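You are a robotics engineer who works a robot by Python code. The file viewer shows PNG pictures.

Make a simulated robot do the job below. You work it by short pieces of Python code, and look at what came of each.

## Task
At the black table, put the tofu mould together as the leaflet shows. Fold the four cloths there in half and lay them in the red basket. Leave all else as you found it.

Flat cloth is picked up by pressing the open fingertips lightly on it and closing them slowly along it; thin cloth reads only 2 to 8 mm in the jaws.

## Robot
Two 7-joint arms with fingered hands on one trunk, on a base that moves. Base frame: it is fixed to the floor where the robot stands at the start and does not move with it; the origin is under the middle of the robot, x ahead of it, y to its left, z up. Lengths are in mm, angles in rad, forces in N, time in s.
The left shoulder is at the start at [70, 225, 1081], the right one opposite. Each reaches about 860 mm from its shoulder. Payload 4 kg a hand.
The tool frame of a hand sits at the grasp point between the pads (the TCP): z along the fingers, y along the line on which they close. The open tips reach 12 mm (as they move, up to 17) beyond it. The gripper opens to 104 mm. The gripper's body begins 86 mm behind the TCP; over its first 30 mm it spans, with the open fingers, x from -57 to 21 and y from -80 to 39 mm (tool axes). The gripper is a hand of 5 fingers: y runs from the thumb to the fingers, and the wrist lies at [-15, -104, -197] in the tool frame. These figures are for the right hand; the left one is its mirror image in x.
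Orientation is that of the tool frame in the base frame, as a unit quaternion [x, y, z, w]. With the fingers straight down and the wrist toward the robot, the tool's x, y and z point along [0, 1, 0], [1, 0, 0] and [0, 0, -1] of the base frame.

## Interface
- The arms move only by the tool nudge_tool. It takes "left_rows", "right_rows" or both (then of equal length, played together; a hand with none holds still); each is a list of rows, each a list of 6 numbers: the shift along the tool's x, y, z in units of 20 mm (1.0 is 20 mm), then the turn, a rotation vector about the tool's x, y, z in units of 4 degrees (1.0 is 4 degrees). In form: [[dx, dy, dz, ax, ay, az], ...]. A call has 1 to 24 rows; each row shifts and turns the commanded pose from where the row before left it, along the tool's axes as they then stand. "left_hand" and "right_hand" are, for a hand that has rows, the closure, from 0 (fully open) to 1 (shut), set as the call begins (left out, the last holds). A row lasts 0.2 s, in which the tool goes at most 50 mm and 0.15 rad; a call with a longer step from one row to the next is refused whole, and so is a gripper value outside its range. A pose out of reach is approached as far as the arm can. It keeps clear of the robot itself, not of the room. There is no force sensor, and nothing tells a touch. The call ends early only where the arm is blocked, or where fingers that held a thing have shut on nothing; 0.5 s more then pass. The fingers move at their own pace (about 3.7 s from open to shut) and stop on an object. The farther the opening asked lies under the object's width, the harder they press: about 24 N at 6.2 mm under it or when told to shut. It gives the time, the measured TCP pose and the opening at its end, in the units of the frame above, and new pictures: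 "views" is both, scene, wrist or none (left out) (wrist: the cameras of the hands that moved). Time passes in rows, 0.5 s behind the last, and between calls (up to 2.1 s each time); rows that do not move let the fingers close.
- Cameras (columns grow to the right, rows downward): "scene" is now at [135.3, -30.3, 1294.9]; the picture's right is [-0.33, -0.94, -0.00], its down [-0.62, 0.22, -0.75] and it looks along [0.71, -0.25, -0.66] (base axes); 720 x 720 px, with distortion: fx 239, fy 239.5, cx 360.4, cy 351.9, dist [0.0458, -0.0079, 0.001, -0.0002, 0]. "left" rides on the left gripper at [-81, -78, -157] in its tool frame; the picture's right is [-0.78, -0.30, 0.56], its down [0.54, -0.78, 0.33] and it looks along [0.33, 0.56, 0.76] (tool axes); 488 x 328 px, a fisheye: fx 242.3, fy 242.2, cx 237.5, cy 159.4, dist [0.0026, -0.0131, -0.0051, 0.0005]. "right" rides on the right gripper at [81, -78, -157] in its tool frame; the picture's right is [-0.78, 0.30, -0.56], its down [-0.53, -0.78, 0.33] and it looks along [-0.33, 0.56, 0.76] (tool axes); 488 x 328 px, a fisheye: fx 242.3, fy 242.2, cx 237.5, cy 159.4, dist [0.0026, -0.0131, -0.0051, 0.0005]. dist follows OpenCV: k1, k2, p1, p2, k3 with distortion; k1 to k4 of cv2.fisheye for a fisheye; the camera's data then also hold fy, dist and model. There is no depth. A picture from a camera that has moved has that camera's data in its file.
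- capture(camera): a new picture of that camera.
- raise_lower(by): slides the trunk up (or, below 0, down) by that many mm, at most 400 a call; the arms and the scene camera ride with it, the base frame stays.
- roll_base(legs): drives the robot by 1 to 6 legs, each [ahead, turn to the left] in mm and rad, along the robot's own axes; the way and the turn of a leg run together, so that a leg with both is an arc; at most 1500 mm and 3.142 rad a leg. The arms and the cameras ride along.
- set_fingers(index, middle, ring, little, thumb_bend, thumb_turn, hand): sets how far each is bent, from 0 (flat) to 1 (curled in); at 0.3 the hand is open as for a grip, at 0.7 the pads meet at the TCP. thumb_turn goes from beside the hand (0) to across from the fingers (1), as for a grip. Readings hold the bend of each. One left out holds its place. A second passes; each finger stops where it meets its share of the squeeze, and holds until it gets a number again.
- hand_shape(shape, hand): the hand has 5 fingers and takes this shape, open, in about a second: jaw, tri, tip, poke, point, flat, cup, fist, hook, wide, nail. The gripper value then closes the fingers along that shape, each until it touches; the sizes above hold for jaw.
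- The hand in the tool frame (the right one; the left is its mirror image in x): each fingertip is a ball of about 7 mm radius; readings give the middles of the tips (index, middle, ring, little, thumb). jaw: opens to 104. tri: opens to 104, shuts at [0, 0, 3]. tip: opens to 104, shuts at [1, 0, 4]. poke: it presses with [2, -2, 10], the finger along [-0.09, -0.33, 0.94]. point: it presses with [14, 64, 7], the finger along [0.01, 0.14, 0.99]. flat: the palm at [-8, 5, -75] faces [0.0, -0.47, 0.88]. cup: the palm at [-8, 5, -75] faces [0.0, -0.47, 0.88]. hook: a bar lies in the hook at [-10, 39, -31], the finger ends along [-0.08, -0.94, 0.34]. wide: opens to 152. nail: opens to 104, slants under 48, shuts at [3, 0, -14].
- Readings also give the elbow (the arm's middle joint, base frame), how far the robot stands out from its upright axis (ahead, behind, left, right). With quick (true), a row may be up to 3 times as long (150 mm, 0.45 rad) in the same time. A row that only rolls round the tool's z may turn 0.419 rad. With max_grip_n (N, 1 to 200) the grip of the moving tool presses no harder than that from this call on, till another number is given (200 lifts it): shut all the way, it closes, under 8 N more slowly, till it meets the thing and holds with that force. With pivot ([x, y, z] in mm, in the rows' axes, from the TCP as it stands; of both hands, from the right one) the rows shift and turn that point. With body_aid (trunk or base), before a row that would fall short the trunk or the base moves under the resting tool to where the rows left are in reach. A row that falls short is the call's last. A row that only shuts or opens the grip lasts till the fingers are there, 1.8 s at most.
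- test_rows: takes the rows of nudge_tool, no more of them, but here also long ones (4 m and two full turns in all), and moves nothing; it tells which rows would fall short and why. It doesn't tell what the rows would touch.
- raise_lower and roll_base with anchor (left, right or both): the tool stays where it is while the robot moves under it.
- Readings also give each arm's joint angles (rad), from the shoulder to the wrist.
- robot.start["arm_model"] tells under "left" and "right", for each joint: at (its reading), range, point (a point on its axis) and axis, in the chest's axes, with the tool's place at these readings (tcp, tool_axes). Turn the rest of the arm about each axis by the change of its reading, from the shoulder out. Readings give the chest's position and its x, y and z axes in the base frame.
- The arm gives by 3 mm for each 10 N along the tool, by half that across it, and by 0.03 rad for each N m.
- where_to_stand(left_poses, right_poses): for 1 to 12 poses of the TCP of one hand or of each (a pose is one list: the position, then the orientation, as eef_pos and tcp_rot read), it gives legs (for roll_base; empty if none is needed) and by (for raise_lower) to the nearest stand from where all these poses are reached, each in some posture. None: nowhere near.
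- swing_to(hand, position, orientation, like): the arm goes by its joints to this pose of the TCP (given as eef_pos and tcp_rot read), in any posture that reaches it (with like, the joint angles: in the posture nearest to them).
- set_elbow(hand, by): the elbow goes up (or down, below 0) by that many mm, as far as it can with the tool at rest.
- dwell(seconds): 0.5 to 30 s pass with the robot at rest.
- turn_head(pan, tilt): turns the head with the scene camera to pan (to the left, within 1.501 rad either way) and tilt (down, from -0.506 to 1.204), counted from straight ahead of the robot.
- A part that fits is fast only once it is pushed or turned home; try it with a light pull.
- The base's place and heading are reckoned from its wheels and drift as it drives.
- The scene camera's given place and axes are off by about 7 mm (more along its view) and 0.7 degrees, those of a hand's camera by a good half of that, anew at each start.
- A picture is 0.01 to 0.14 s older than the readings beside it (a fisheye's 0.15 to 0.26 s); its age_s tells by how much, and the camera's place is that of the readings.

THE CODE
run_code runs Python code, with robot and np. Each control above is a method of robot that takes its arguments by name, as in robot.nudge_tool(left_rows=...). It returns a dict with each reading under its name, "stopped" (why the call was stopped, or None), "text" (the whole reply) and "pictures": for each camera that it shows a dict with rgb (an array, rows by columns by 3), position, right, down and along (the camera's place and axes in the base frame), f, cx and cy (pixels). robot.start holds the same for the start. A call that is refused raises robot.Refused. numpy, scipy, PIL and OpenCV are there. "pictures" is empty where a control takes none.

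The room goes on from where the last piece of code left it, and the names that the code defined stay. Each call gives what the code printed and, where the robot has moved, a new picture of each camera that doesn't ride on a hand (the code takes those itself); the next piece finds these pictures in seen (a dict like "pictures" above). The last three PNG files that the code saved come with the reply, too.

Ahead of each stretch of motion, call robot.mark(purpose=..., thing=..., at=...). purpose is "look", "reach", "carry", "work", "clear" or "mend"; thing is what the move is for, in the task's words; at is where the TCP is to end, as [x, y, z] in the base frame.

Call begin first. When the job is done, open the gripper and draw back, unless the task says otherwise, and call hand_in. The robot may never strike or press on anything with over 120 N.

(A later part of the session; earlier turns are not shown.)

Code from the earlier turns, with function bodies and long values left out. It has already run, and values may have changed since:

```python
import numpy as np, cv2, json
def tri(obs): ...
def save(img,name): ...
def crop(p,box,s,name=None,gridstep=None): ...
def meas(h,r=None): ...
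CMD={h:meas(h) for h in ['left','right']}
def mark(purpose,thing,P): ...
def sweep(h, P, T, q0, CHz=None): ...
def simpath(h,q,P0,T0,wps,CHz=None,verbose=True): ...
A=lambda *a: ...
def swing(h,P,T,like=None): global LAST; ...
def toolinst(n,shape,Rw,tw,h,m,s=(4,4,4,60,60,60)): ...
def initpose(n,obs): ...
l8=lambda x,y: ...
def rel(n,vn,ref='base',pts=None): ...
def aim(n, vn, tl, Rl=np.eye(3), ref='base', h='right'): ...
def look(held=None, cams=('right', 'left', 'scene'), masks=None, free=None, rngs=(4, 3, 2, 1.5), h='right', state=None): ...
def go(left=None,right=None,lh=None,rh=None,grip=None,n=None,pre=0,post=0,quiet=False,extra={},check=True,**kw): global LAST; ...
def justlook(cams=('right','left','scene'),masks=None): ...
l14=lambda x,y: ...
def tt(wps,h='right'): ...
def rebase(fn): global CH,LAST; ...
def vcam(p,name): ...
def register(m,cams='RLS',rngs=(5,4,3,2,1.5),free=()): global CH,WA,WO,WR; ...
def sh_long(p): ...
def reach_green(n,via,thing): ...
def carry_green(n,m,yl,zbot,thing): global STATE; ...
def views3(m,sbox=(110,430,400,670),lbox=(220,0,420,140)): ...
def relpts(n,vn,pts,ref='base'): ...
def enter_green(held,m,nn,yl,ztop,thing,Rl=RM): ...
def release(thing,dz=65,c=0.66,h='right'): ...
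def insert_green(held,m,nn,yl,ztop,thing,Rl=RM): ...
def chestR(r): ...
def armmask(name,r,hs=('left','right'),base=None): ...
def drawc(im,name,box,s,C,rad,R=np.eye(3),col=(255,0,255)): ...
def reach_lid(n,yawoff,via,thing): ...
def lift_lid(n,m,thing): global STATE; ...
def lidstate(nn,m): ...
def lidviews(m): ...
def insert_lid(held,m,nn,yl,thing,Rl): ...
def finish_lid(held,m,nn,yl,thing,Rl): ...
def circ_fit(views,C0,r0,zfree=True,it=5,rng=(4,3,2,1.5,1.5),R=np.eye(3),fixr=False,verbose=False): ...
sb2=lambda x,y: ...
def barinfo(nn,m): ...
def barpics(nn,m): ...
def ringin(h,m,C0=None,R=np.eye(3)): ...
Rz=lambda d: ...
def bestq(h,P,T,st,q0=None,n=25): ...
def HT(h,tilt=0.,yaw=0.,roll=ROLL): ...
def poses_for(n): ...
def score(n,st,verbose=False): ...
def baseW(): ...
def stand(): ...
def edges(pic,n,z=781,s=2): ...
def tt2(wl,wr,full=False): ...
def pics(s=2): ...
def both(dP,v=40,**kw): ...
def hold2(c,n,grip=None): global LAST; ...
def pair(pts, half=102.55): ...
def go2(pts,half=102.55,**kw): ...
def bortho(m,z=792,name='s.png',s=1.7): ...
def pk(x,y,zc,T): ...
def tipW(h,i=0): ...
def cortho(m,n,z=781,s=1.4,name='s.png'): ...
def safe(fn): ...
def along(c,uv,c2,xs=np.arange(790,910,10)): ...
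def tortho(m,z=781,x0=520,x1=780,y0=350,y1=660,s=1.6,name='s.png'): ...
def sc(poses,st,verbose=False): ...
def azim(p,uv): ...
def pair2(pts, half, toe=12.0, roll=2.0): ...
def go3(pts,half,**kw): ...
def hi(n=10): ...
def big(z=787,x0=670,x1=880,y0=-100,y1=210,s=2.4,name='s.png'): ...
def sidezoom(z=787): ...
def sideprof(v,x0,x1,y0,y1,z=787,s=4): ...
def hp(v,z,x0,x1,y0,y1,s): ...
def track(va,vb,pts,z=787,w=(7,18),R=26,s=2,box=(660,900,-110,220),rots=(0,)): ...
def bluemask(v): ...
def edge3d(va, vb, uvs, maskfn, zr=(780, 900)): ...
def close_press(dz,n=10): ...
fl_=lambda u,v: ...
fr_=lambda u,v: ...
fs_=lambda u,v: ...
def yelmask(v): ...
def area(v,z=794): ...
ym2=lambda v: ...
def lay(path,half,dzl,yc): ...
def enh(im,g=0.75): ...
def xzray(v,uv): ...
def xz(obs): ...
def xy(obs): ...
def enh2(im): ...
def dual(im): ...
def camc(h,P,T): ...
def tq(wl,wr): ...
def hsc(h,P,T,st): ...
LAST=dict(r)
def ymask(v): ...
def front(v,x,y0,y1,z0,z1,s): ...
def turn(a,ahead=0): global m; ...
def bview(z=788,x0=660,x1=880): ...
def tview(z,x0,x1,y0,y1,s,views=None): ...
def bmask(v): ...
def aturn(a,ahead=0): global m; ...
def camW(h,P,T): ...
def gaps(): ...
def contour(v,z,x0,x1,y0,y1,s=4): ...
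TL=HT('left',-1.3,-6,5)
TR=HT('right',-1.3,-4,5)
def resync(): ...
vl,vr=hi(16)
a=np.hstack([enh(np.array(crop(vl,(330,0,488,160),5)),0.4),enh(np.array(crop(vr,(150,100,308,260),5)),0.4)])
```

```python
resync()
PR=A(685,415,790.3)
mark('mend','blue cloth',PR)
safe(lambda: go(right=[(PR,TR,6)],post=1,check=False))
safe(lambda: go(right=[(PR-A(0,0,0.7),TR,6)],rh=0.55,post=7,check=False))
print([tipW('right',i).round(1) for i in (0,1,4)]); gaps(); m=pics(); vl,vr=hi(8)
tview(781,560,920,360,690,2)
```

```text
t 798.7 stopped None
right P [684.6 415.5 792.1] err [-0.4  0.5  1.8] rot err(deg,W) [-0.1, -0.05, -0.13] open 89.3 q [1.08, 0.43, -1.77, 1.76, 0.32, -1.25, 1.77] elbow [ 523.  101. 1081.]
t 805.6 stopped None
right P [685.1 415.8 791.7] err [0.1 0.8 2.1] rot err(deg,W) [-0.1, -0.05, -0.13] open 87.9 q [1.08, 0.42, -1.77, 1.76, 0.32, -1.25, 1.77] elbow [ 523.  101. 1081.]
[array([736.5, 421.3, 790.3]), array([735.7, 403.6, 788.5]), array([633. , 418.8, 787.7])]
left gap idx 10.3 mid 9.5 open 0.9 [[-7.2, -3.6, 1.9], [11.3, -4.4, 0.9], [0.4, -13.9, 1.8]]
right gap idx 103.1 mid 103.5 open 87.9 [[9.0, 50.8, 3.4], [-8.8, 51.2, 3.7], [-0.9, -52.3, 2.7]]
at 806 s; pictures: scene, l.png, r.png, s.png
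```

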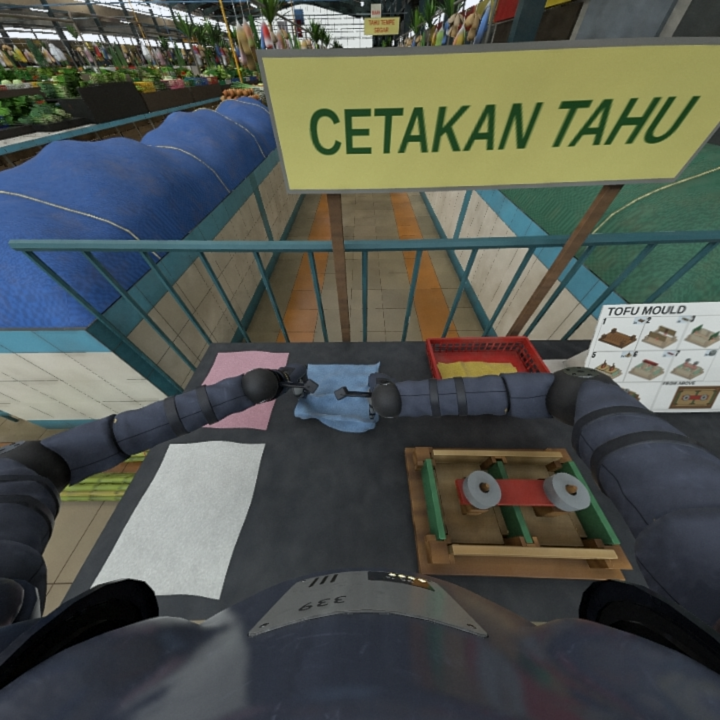

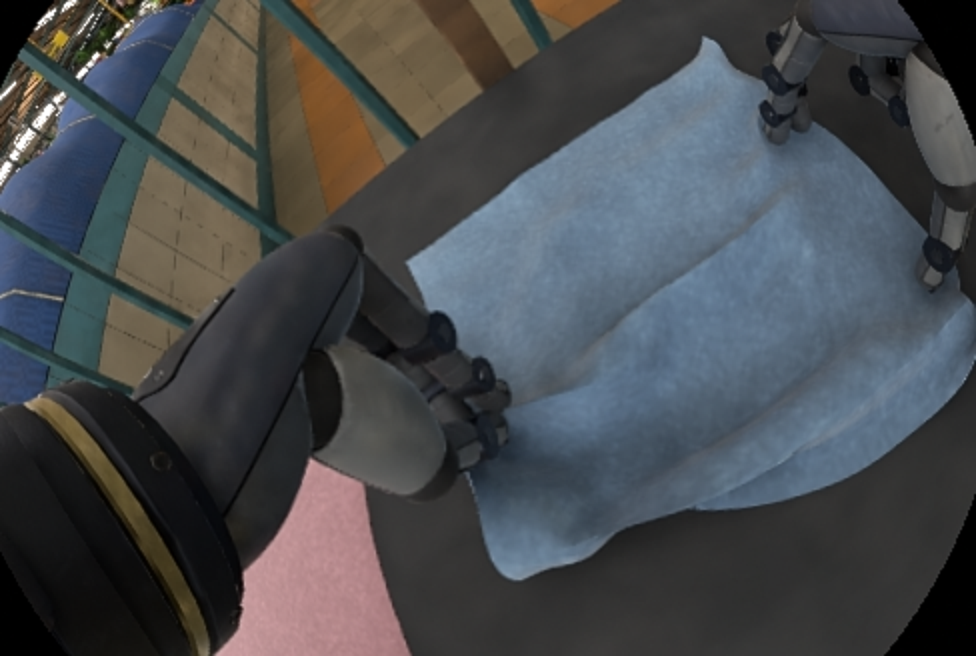

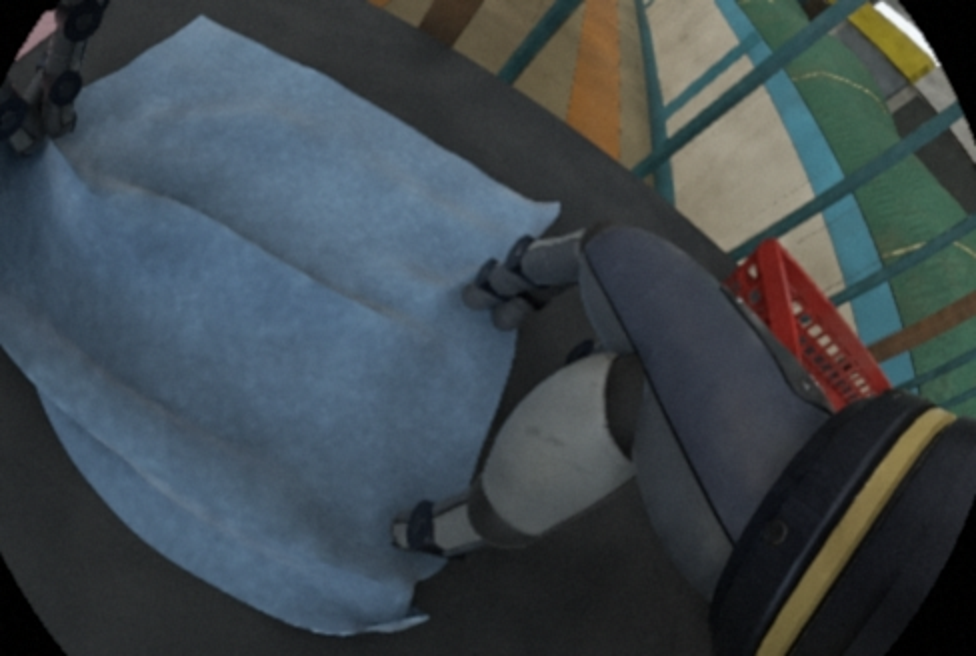

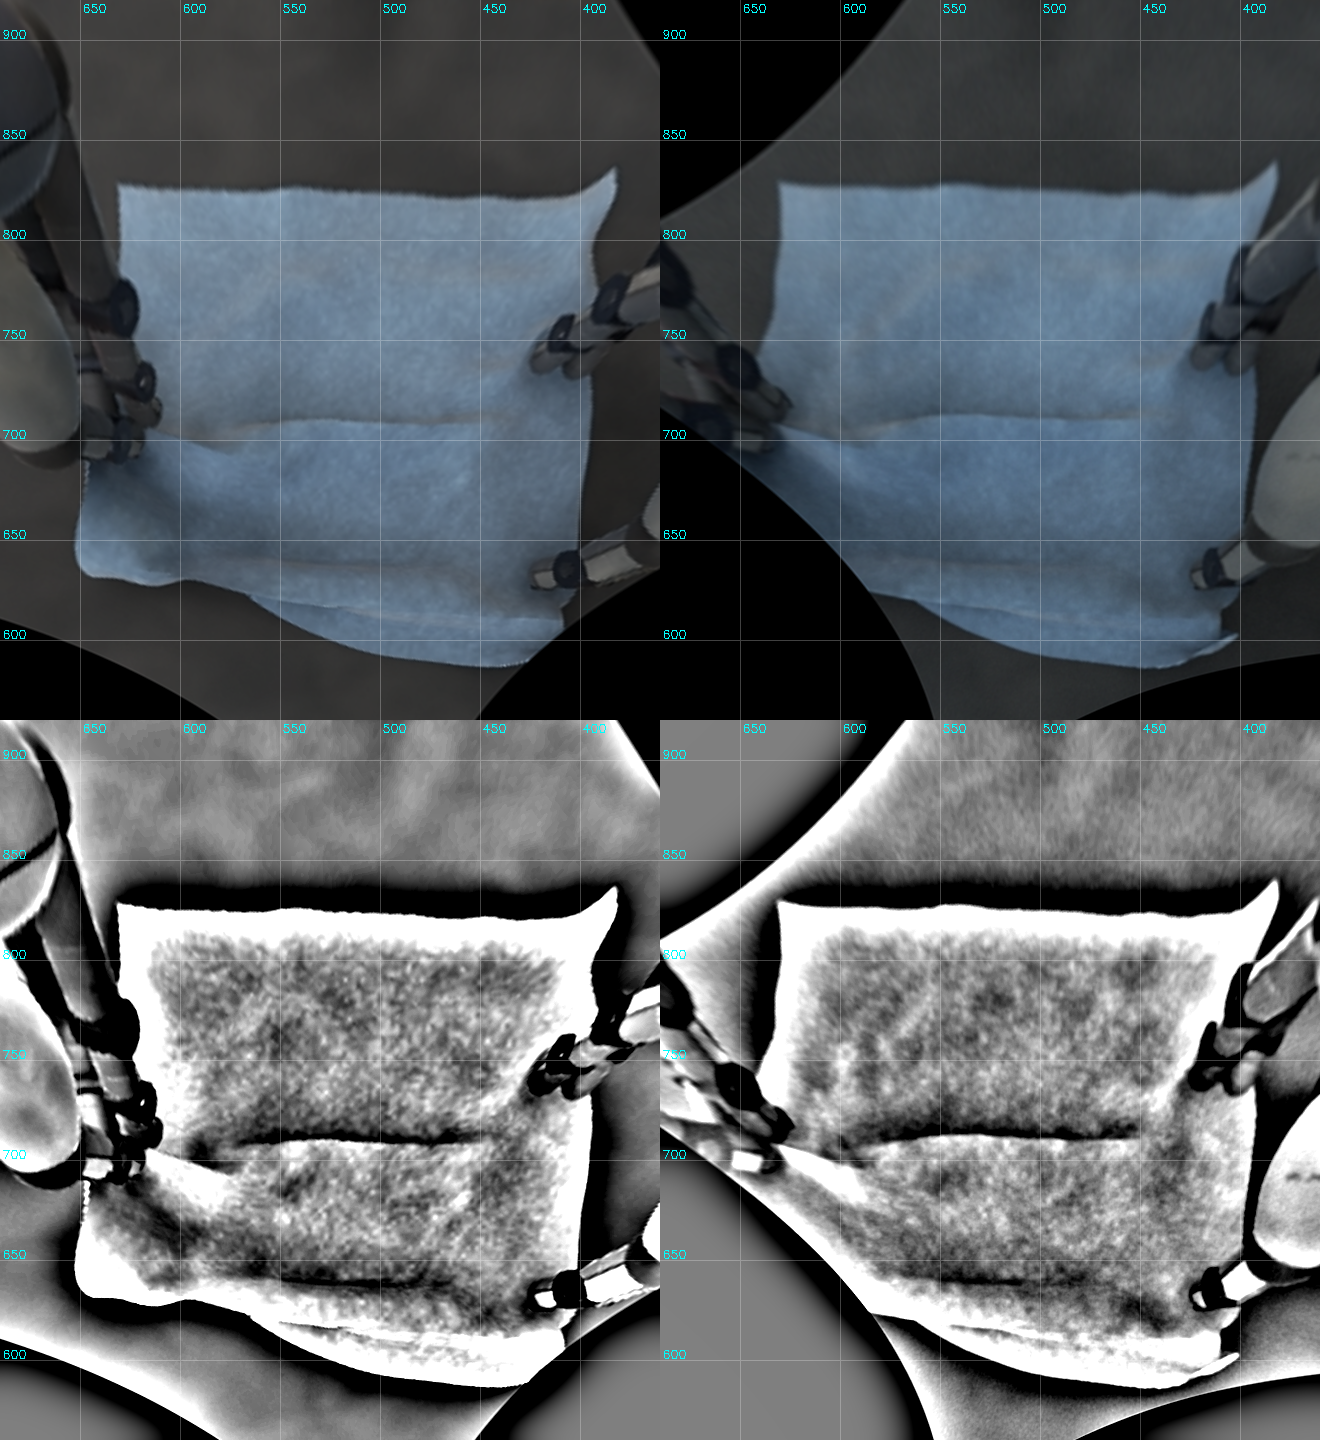

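```python
print(LAST['text'])
```

```text
time_s: 805.6
left_eef_pos: [864.0, -47.9, 815.6]
left_tcp_rot: [0.639, 0.768, -0.021, 0.042]
left_opening: 0.9
left_shape: tri
left_bend: [0.72, 0.73, 1.0, 1.0, 0.62, 1.0]
left_fingertips: [[-7.2, -3.6, 1.9], [11.3, -4.4, 0.9], [25.0, -4.0, -65.7], [37.2, -5.6, -70.6], [0.4, -13.9, 1.8]]
left_joint angles: [0.757, 0.862, -1.271, 1.892, 0.422, -0.974, 1.14]
left_elbow: [510.0, 151.0, 1069.0]
right_eef_pos: [905.8, -244.0, 791.7]
right_tcp_rot: [0.624, 0.78, 0.036, -0.026]
right_opening: 87.9
right_shape: tri
right_bend: [0.36, 0.36, 0.95, 0.96, 0.36, 0.98]
right_fingertips: [[9.0, 50.8, 3.4], [-8.8, 51.2, 3.7], [-25.2, -7.4, -55.5], [-36.6, -8.2, -61.1], [-0.9, -52.3, 2.7]]
right_joint angles: [1.075, 0.424, -1.773, 1.759, 0.325, -1.255, 1.772]
right_elbow: [841.0, -592.0, 1081.0]
right joints allow a turn about the tool's z of: [1.92, -6.283]
trunk travel left (down, up): [-727.0, 213.0]
robot x, y, heading: [419.0, -358.0, 0.283]
stands out: [570.0, 270.0, 540.0, 410.0]
chest position: [418.5, -358.5, 1231.4]
chest axes: [[0.9594, 0.2819, 0.0001], [-0.2819, 0.9594, 0.0], [-0.0001, -0.0001, 1.0]]
head pan, tilt: [0.002, 0.85]
at 806 s; pictures: none, as the robot has not moved
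```

```python
safe(lambda: go(right=[(A(685,415,791.3),TR,6)],rh=0.5,post=5,check=False))
print([tipW('right',i).round(1) for i in (0,1,4)]); gaps(); m=pics(); vl,vr=hi(8)
tview(781,560,920,360,690,2)
```

```text
t 807.0 stopped None
right P [684.2 415.8 792.1] err [-0.8  0.8  0.8] rot err(deg,W) [-0.07, 0.11, -0.12] open 88.2 q [1.08, 0.43, -1.77, 1.76, 0.33, -1.26, 1.77] elbow [ 523.  101. 1081.]
[array([735.6, 421.4, 790.5]), array([734. , 403.7, 788.4]), array([633.5, 419.5, 788.3])]
left gap idx 10.3 mid 9.5 open 0.9 [[-7.2, -3.6, 1.9], [11.3, -4.4, 0.9], [0.4, -13.9, 1.8]]
right gap idx 101.7 mid 101.4 open 88.2 [[9.0, 50.8, 3.4], [-8.9, 50.5, 4.0], [-0.2, -50.9, 2.7]]
at 807 s; pictures: scene, l.png, r.png, s.png
```

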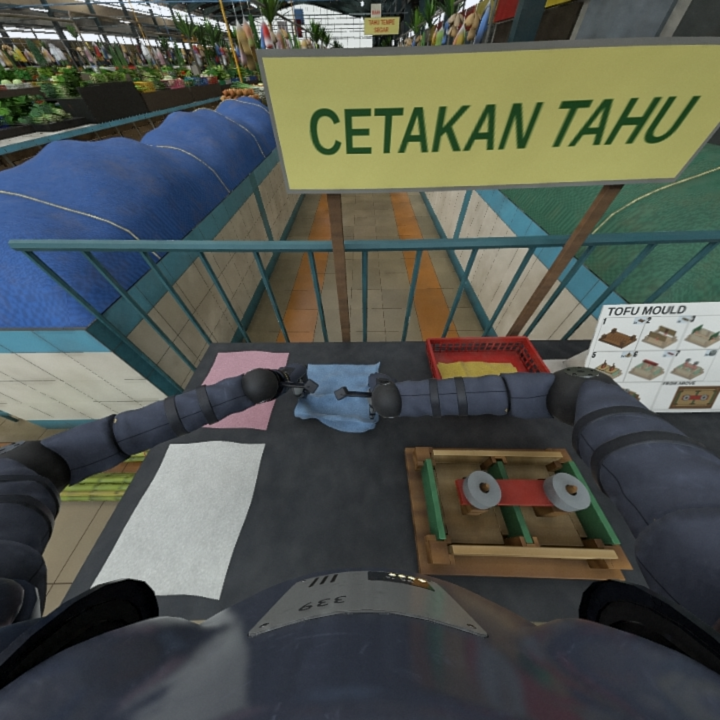

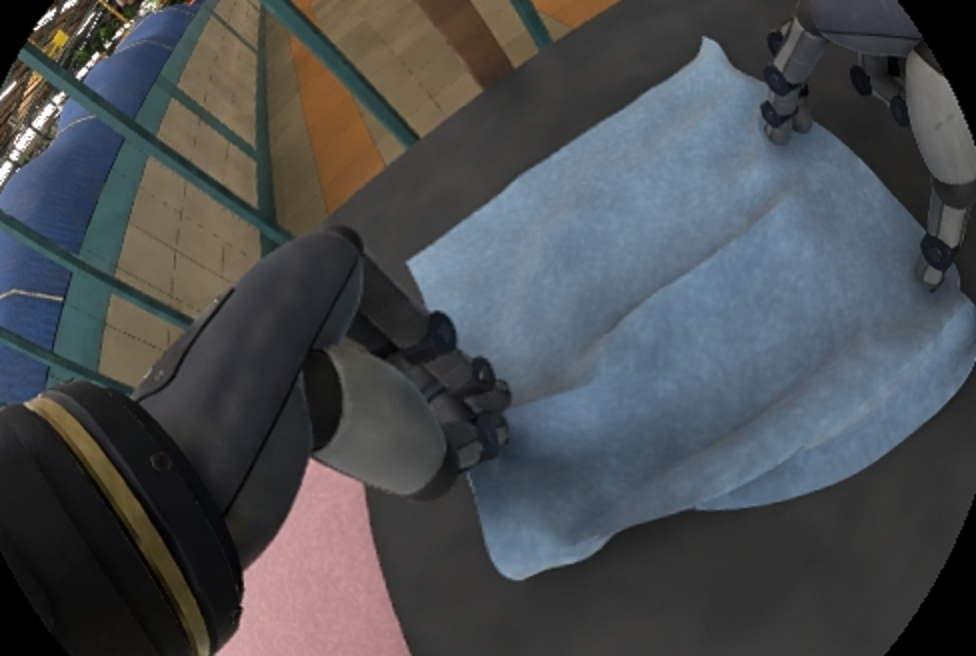

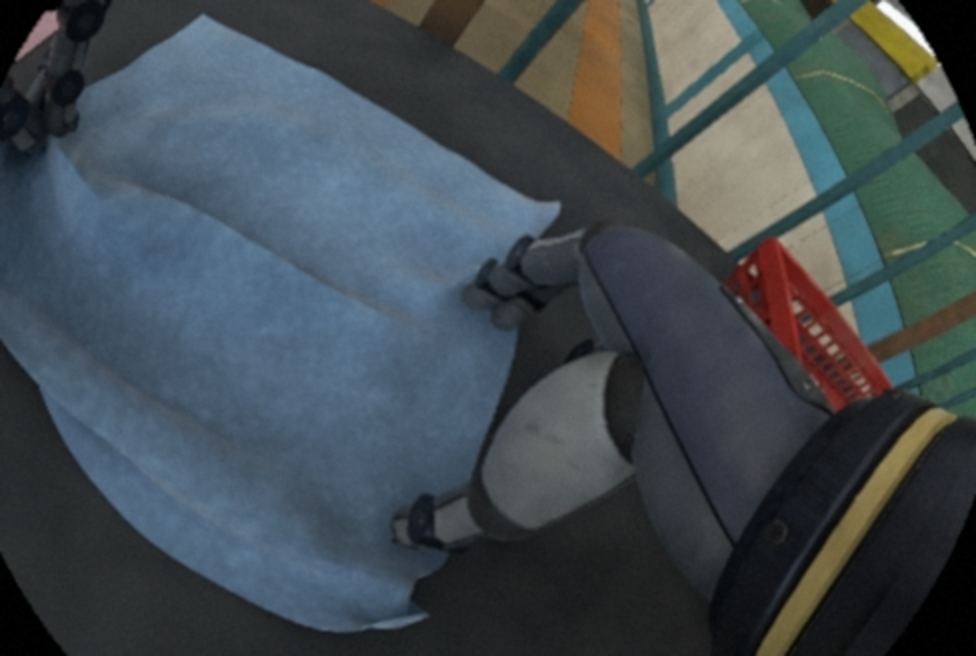

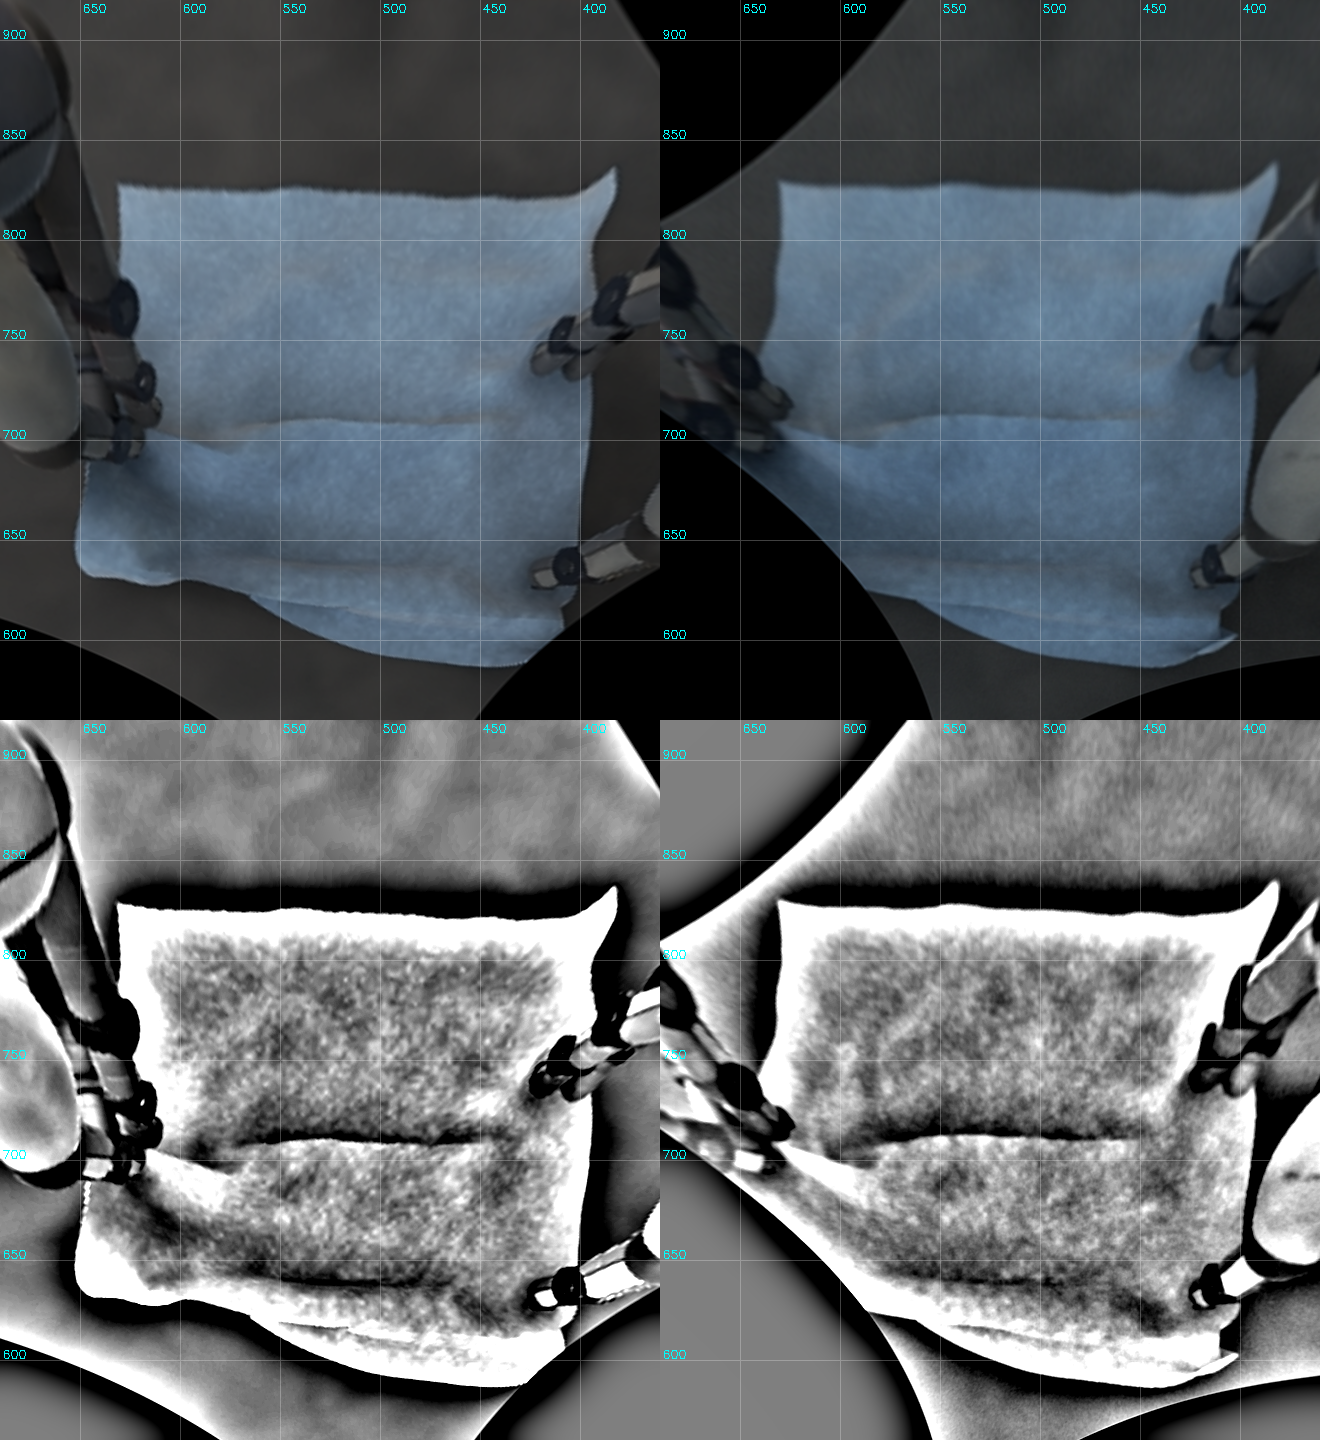

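```python
safe(lambda: go(right=[(A(685,415,791.0),TR,6)],rh=1.0,post=2,check=False))
print([tipW('right',i).round(1) for i in (0,1,4)]); gaps(); m=pics()
```

```text
t 812.9 stopped None
right P [684.1 415.9 791.6] err [-0.9  0.9  0.6] rot err(deg,W) [-0.07, 0.11, -0.12] open 86.4 q [1.08, 0.43, -1.77, 1.76, 0.32, -1.26, 1.77] elbow [ 523.  101. 1081.]
[array([735.5, 421.4, 790. ]), array([733.5, 403.4, 789.1]), array([632.9, 419.7, 787.5])]
left gap idx 10.3 mid 9.5 open 0.9 [[-7.2, -3.6, 1.9], [11.3, -4.4, 0.9], [0.4, -13.9, 1.8]]
right gap idx 102.2 mid 101.5 open 86.4 [[9.0, 50.8, 3.4], [-9.2, 50.1, 2.8], [-0.1, -51.4, 3.0]]
at 813 s; pictures: scene, l.png, r.png
```

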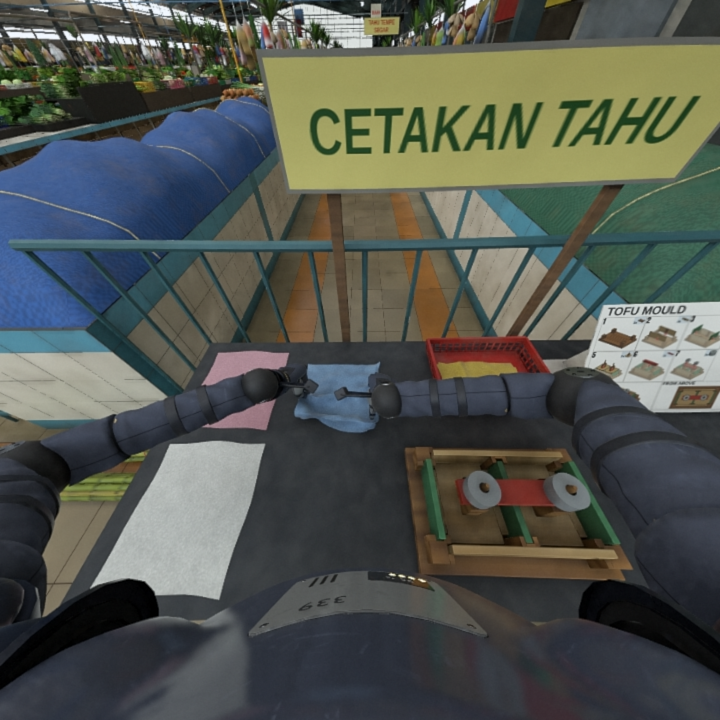

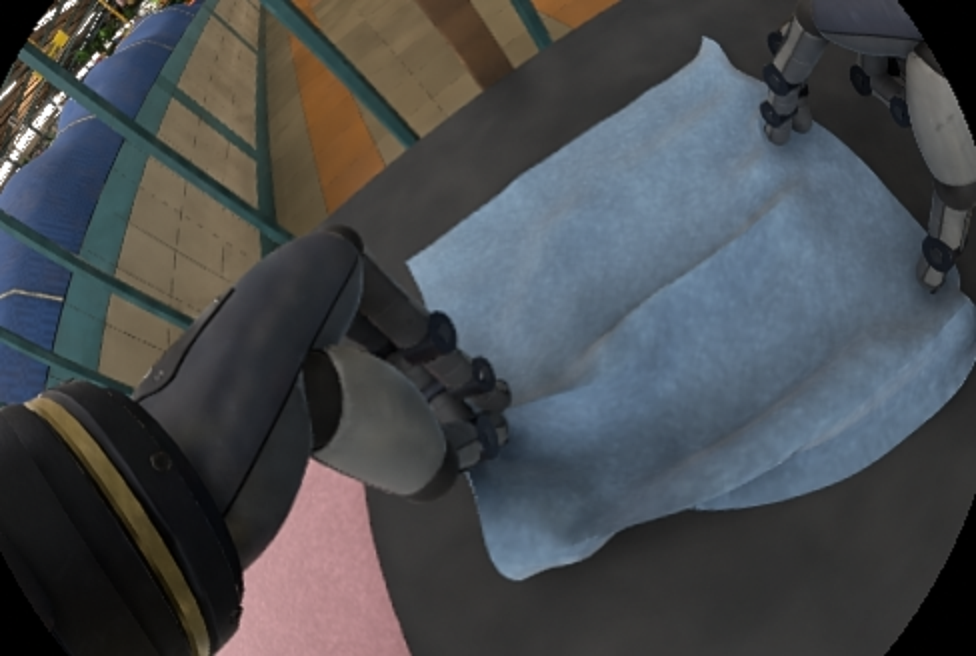

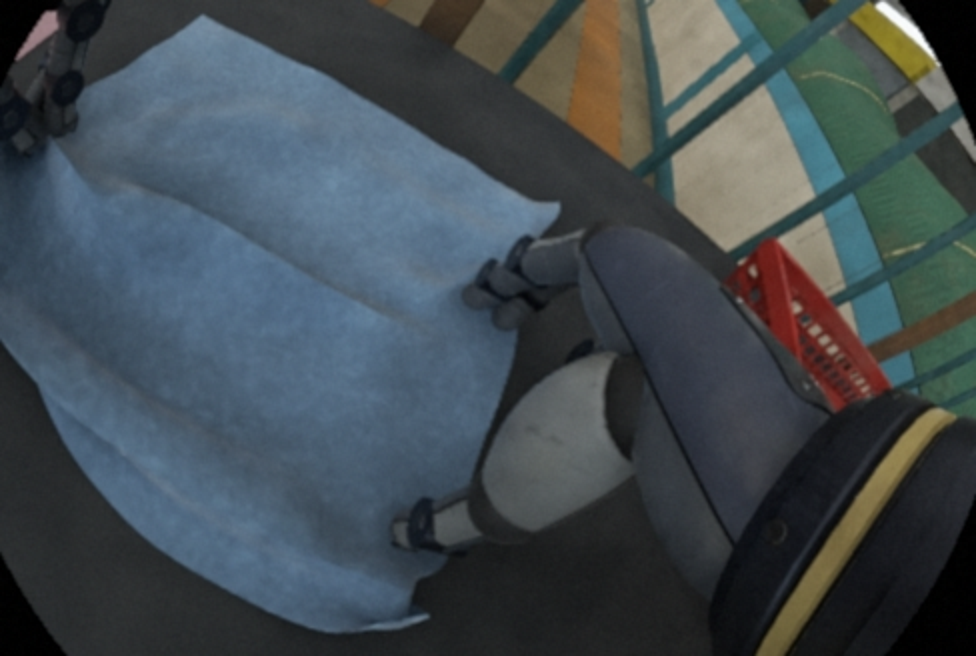

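```python
r=robot.set_fingers(index=0.48,middle=0.48,thumb_bend=0.48,hand='right'); LAST=dict(r)
print(r['stopped'],r['time_s'],r['right_bend'],meas('right')[0].round(1))
print([tipW('right',i).round(1) for i in (0,1,4)]); gaps(); m=pics()
```

```text
None 814.0 [0.48, 0.46, 0.95, 0.96, 0.48, 0.98] [685.2 415.8 792.3]
[array([720.8, 419.7, 789.7]), array([723.9, 401.7, 788.5]), array([648.4, 420.8, 788. ])]
left gap idx 10.3 mid 9.5 open 0.9 [[-7.2, -3.6, 1.9], [11.3, -4.4, 0.9], [0.4, -13.9, 1.8]]
right gap idx 72.3 mid 76.6 open 57.7 [[6.0, 35.1, 4.1], [-11.8, 39.4, 3.9], [2.1, -37.2, 3.5]]
at 814 s; pictures: scene, l.png, r.png
```

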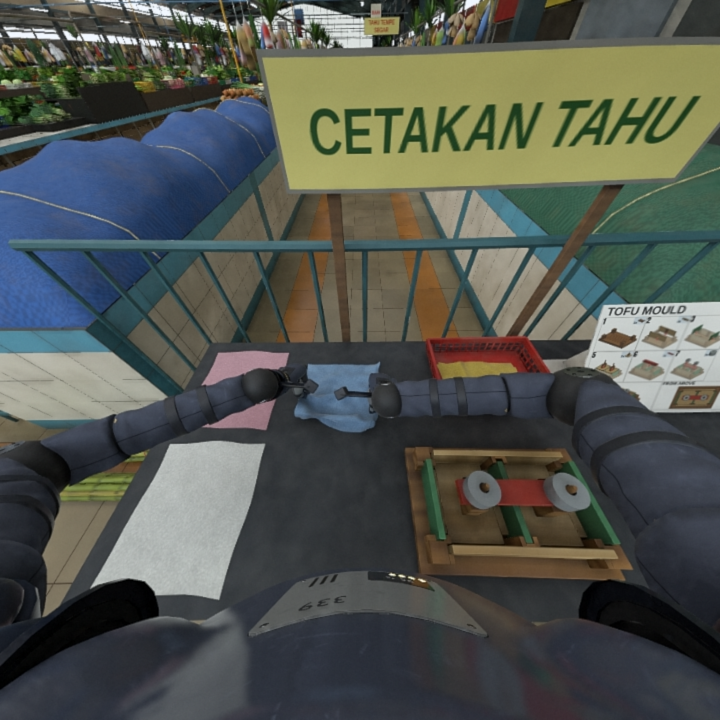

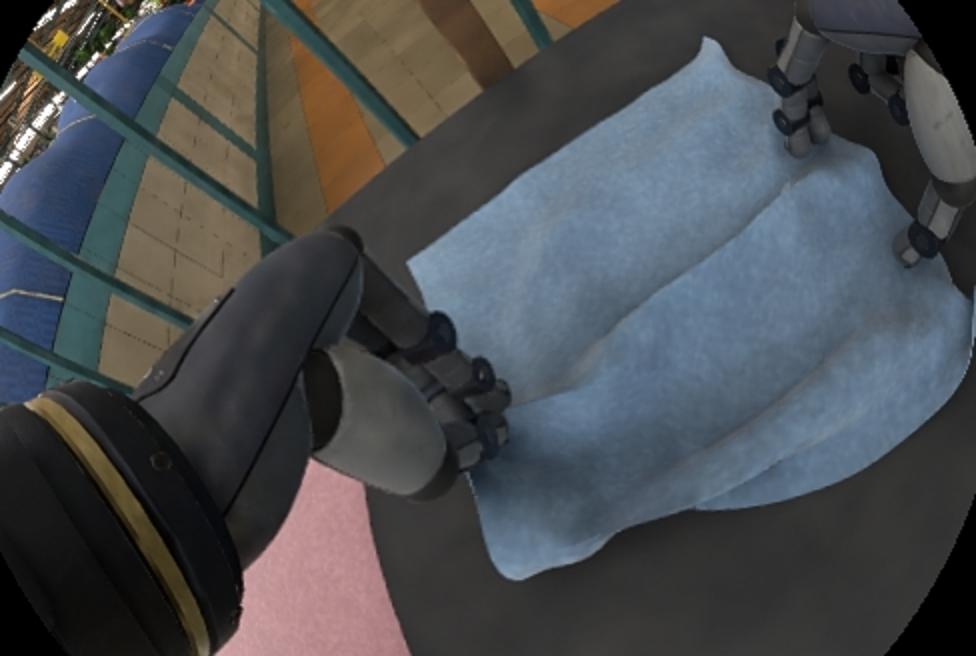

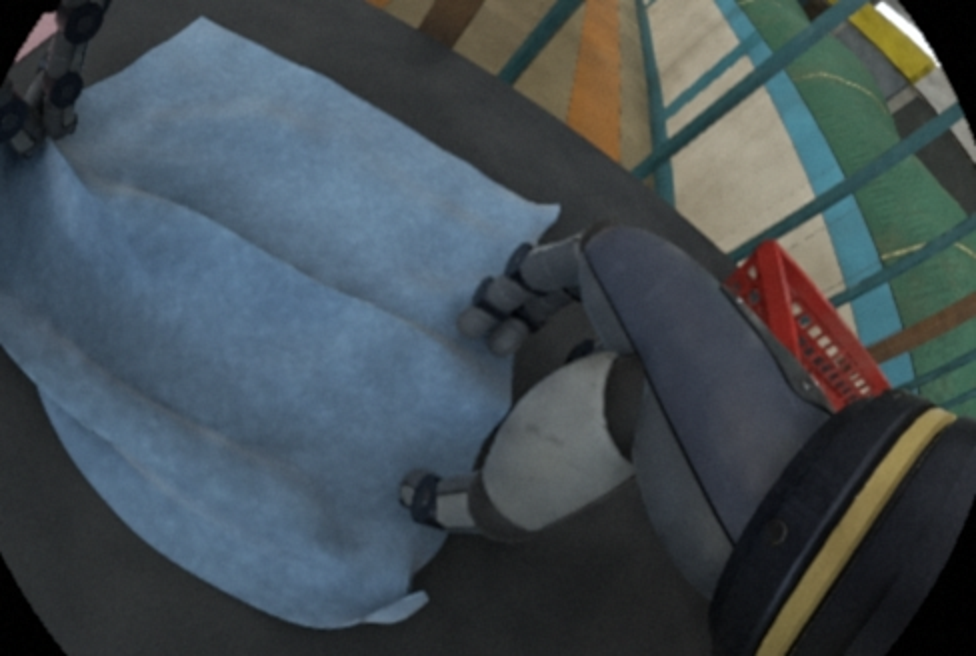

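```python
vl,vr=hi(12)
tview(781,580,860,360,520,3.5)
print(tri([(vl,(876/2,153/2)),(vr,(512/2,405/2))]))
```

```text
(array([689.8, 396.3, 795.7]), [array([-0.7, -2. ]), array([-1.7,  1.8])])
at 814 s; pictures: s.png
```

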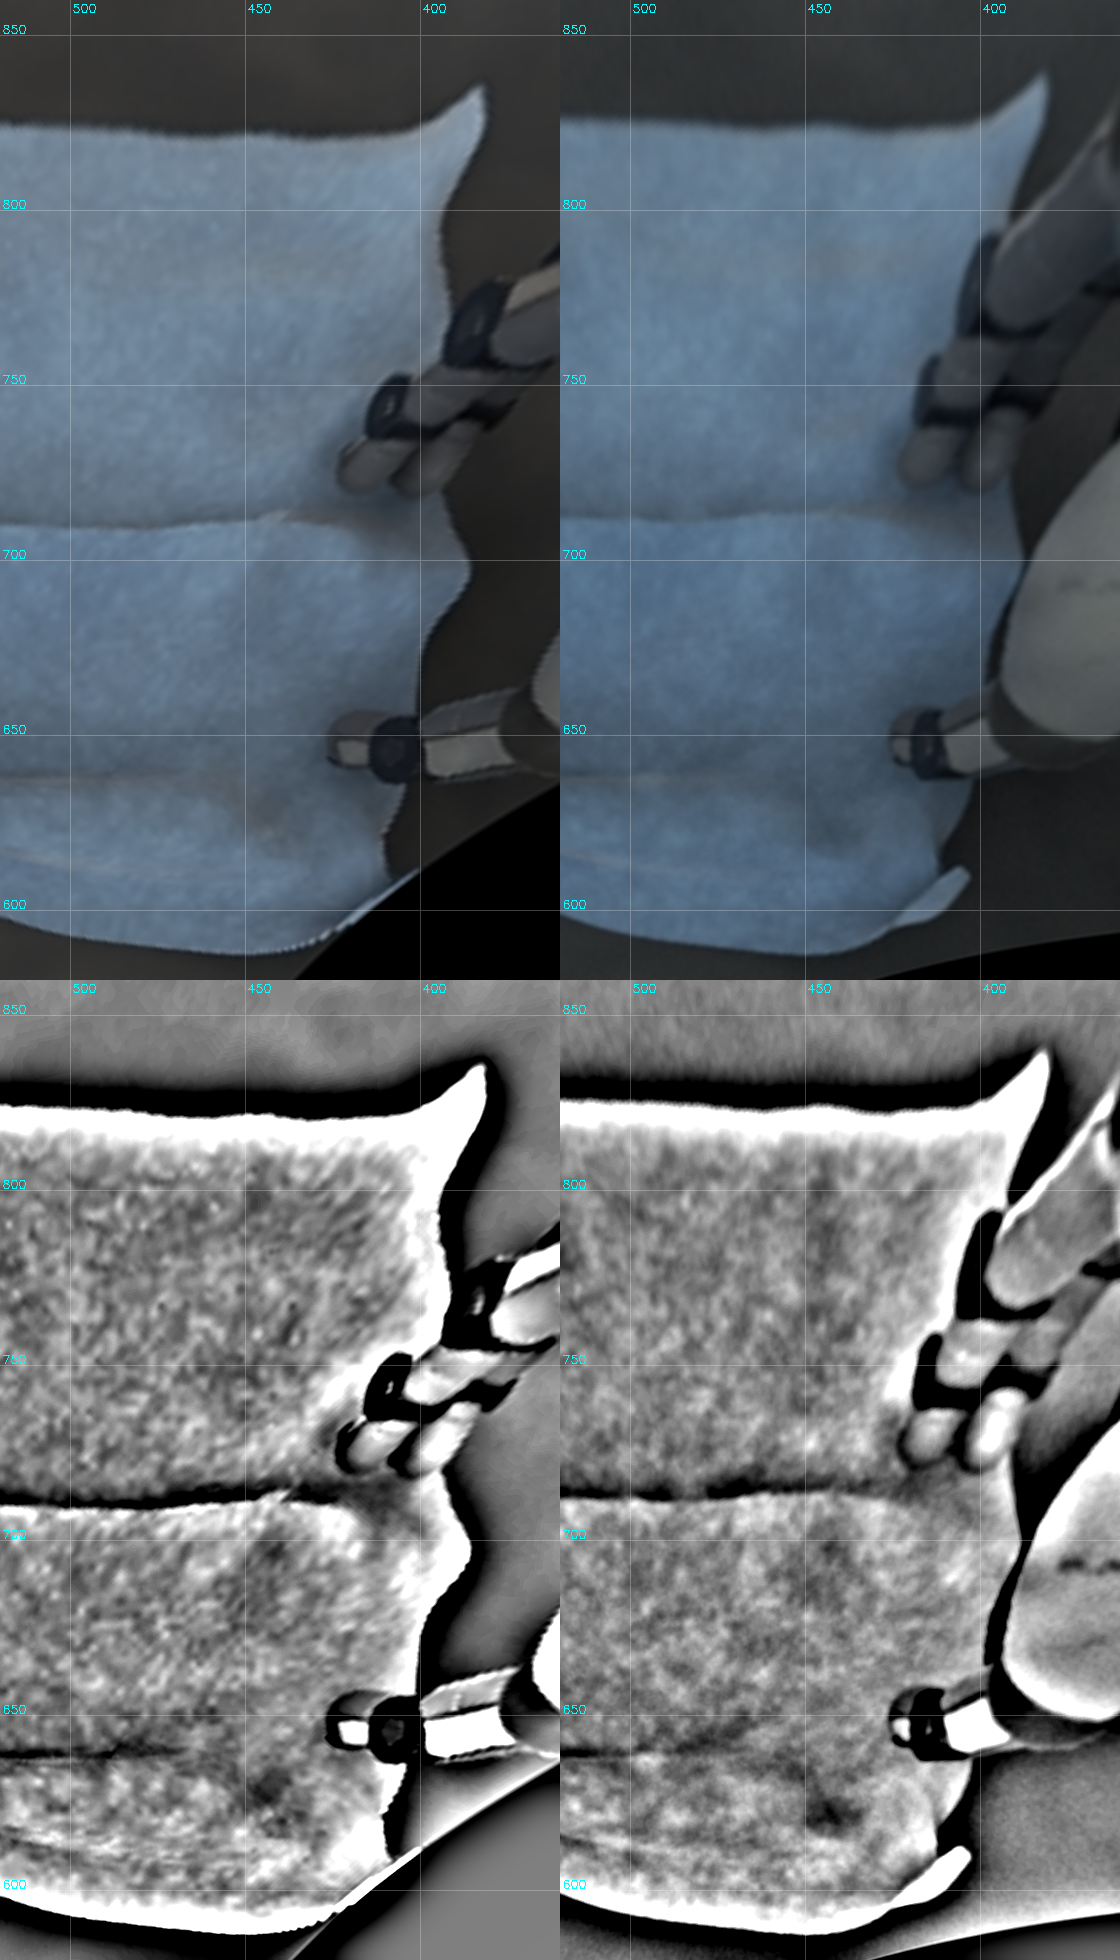

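```python
print(CMD['right'][0],meas('right')[0])
safe(lambda: go(right=[(A(701,415,790.3),TR,2)],rh=1.0,post=3,check=False,ease=False))
print([tipW('right',i).round(1) for i in (0,1,4)]); gaps(); m=pics(); vl,vr=hi(8)
tview(781,560,920,360,690,2)
```

```text
[685. 415. 791.] [685.2 415.8 792.3]
t 816.9 stopped None
right P [700.3 416.  791.9] err [-0.7  1.   1.6] rot err(deg,W) [-0.07, 0.11, -0.12] open 8.7 q [1.08, 0.42, -1.76, 1.71, 0.35, -1.22, 1.74] elbow [ 526.  104. 1083.]
[array([700.1, 423.9, 789.4]), array([704.6, 406.2, 791.1]), array([689.7, 414.6, 791.4])]
left gap idx 10.3 mid 9.5 open 0.9 [[-7.2, -3.6, 1.9], [11.3, -4.4, 0.9], [0.4, -13.9, 1.8]]
right gap idx 9.7 mid 15.5 open 8.7 [[7.6, -0.8, 3.1], [-9.5, 5.0, 0.1], [-2.2, -10.5, 0.1]]
at 817 s; pictures: scene, l.png, r.png, s.png
```

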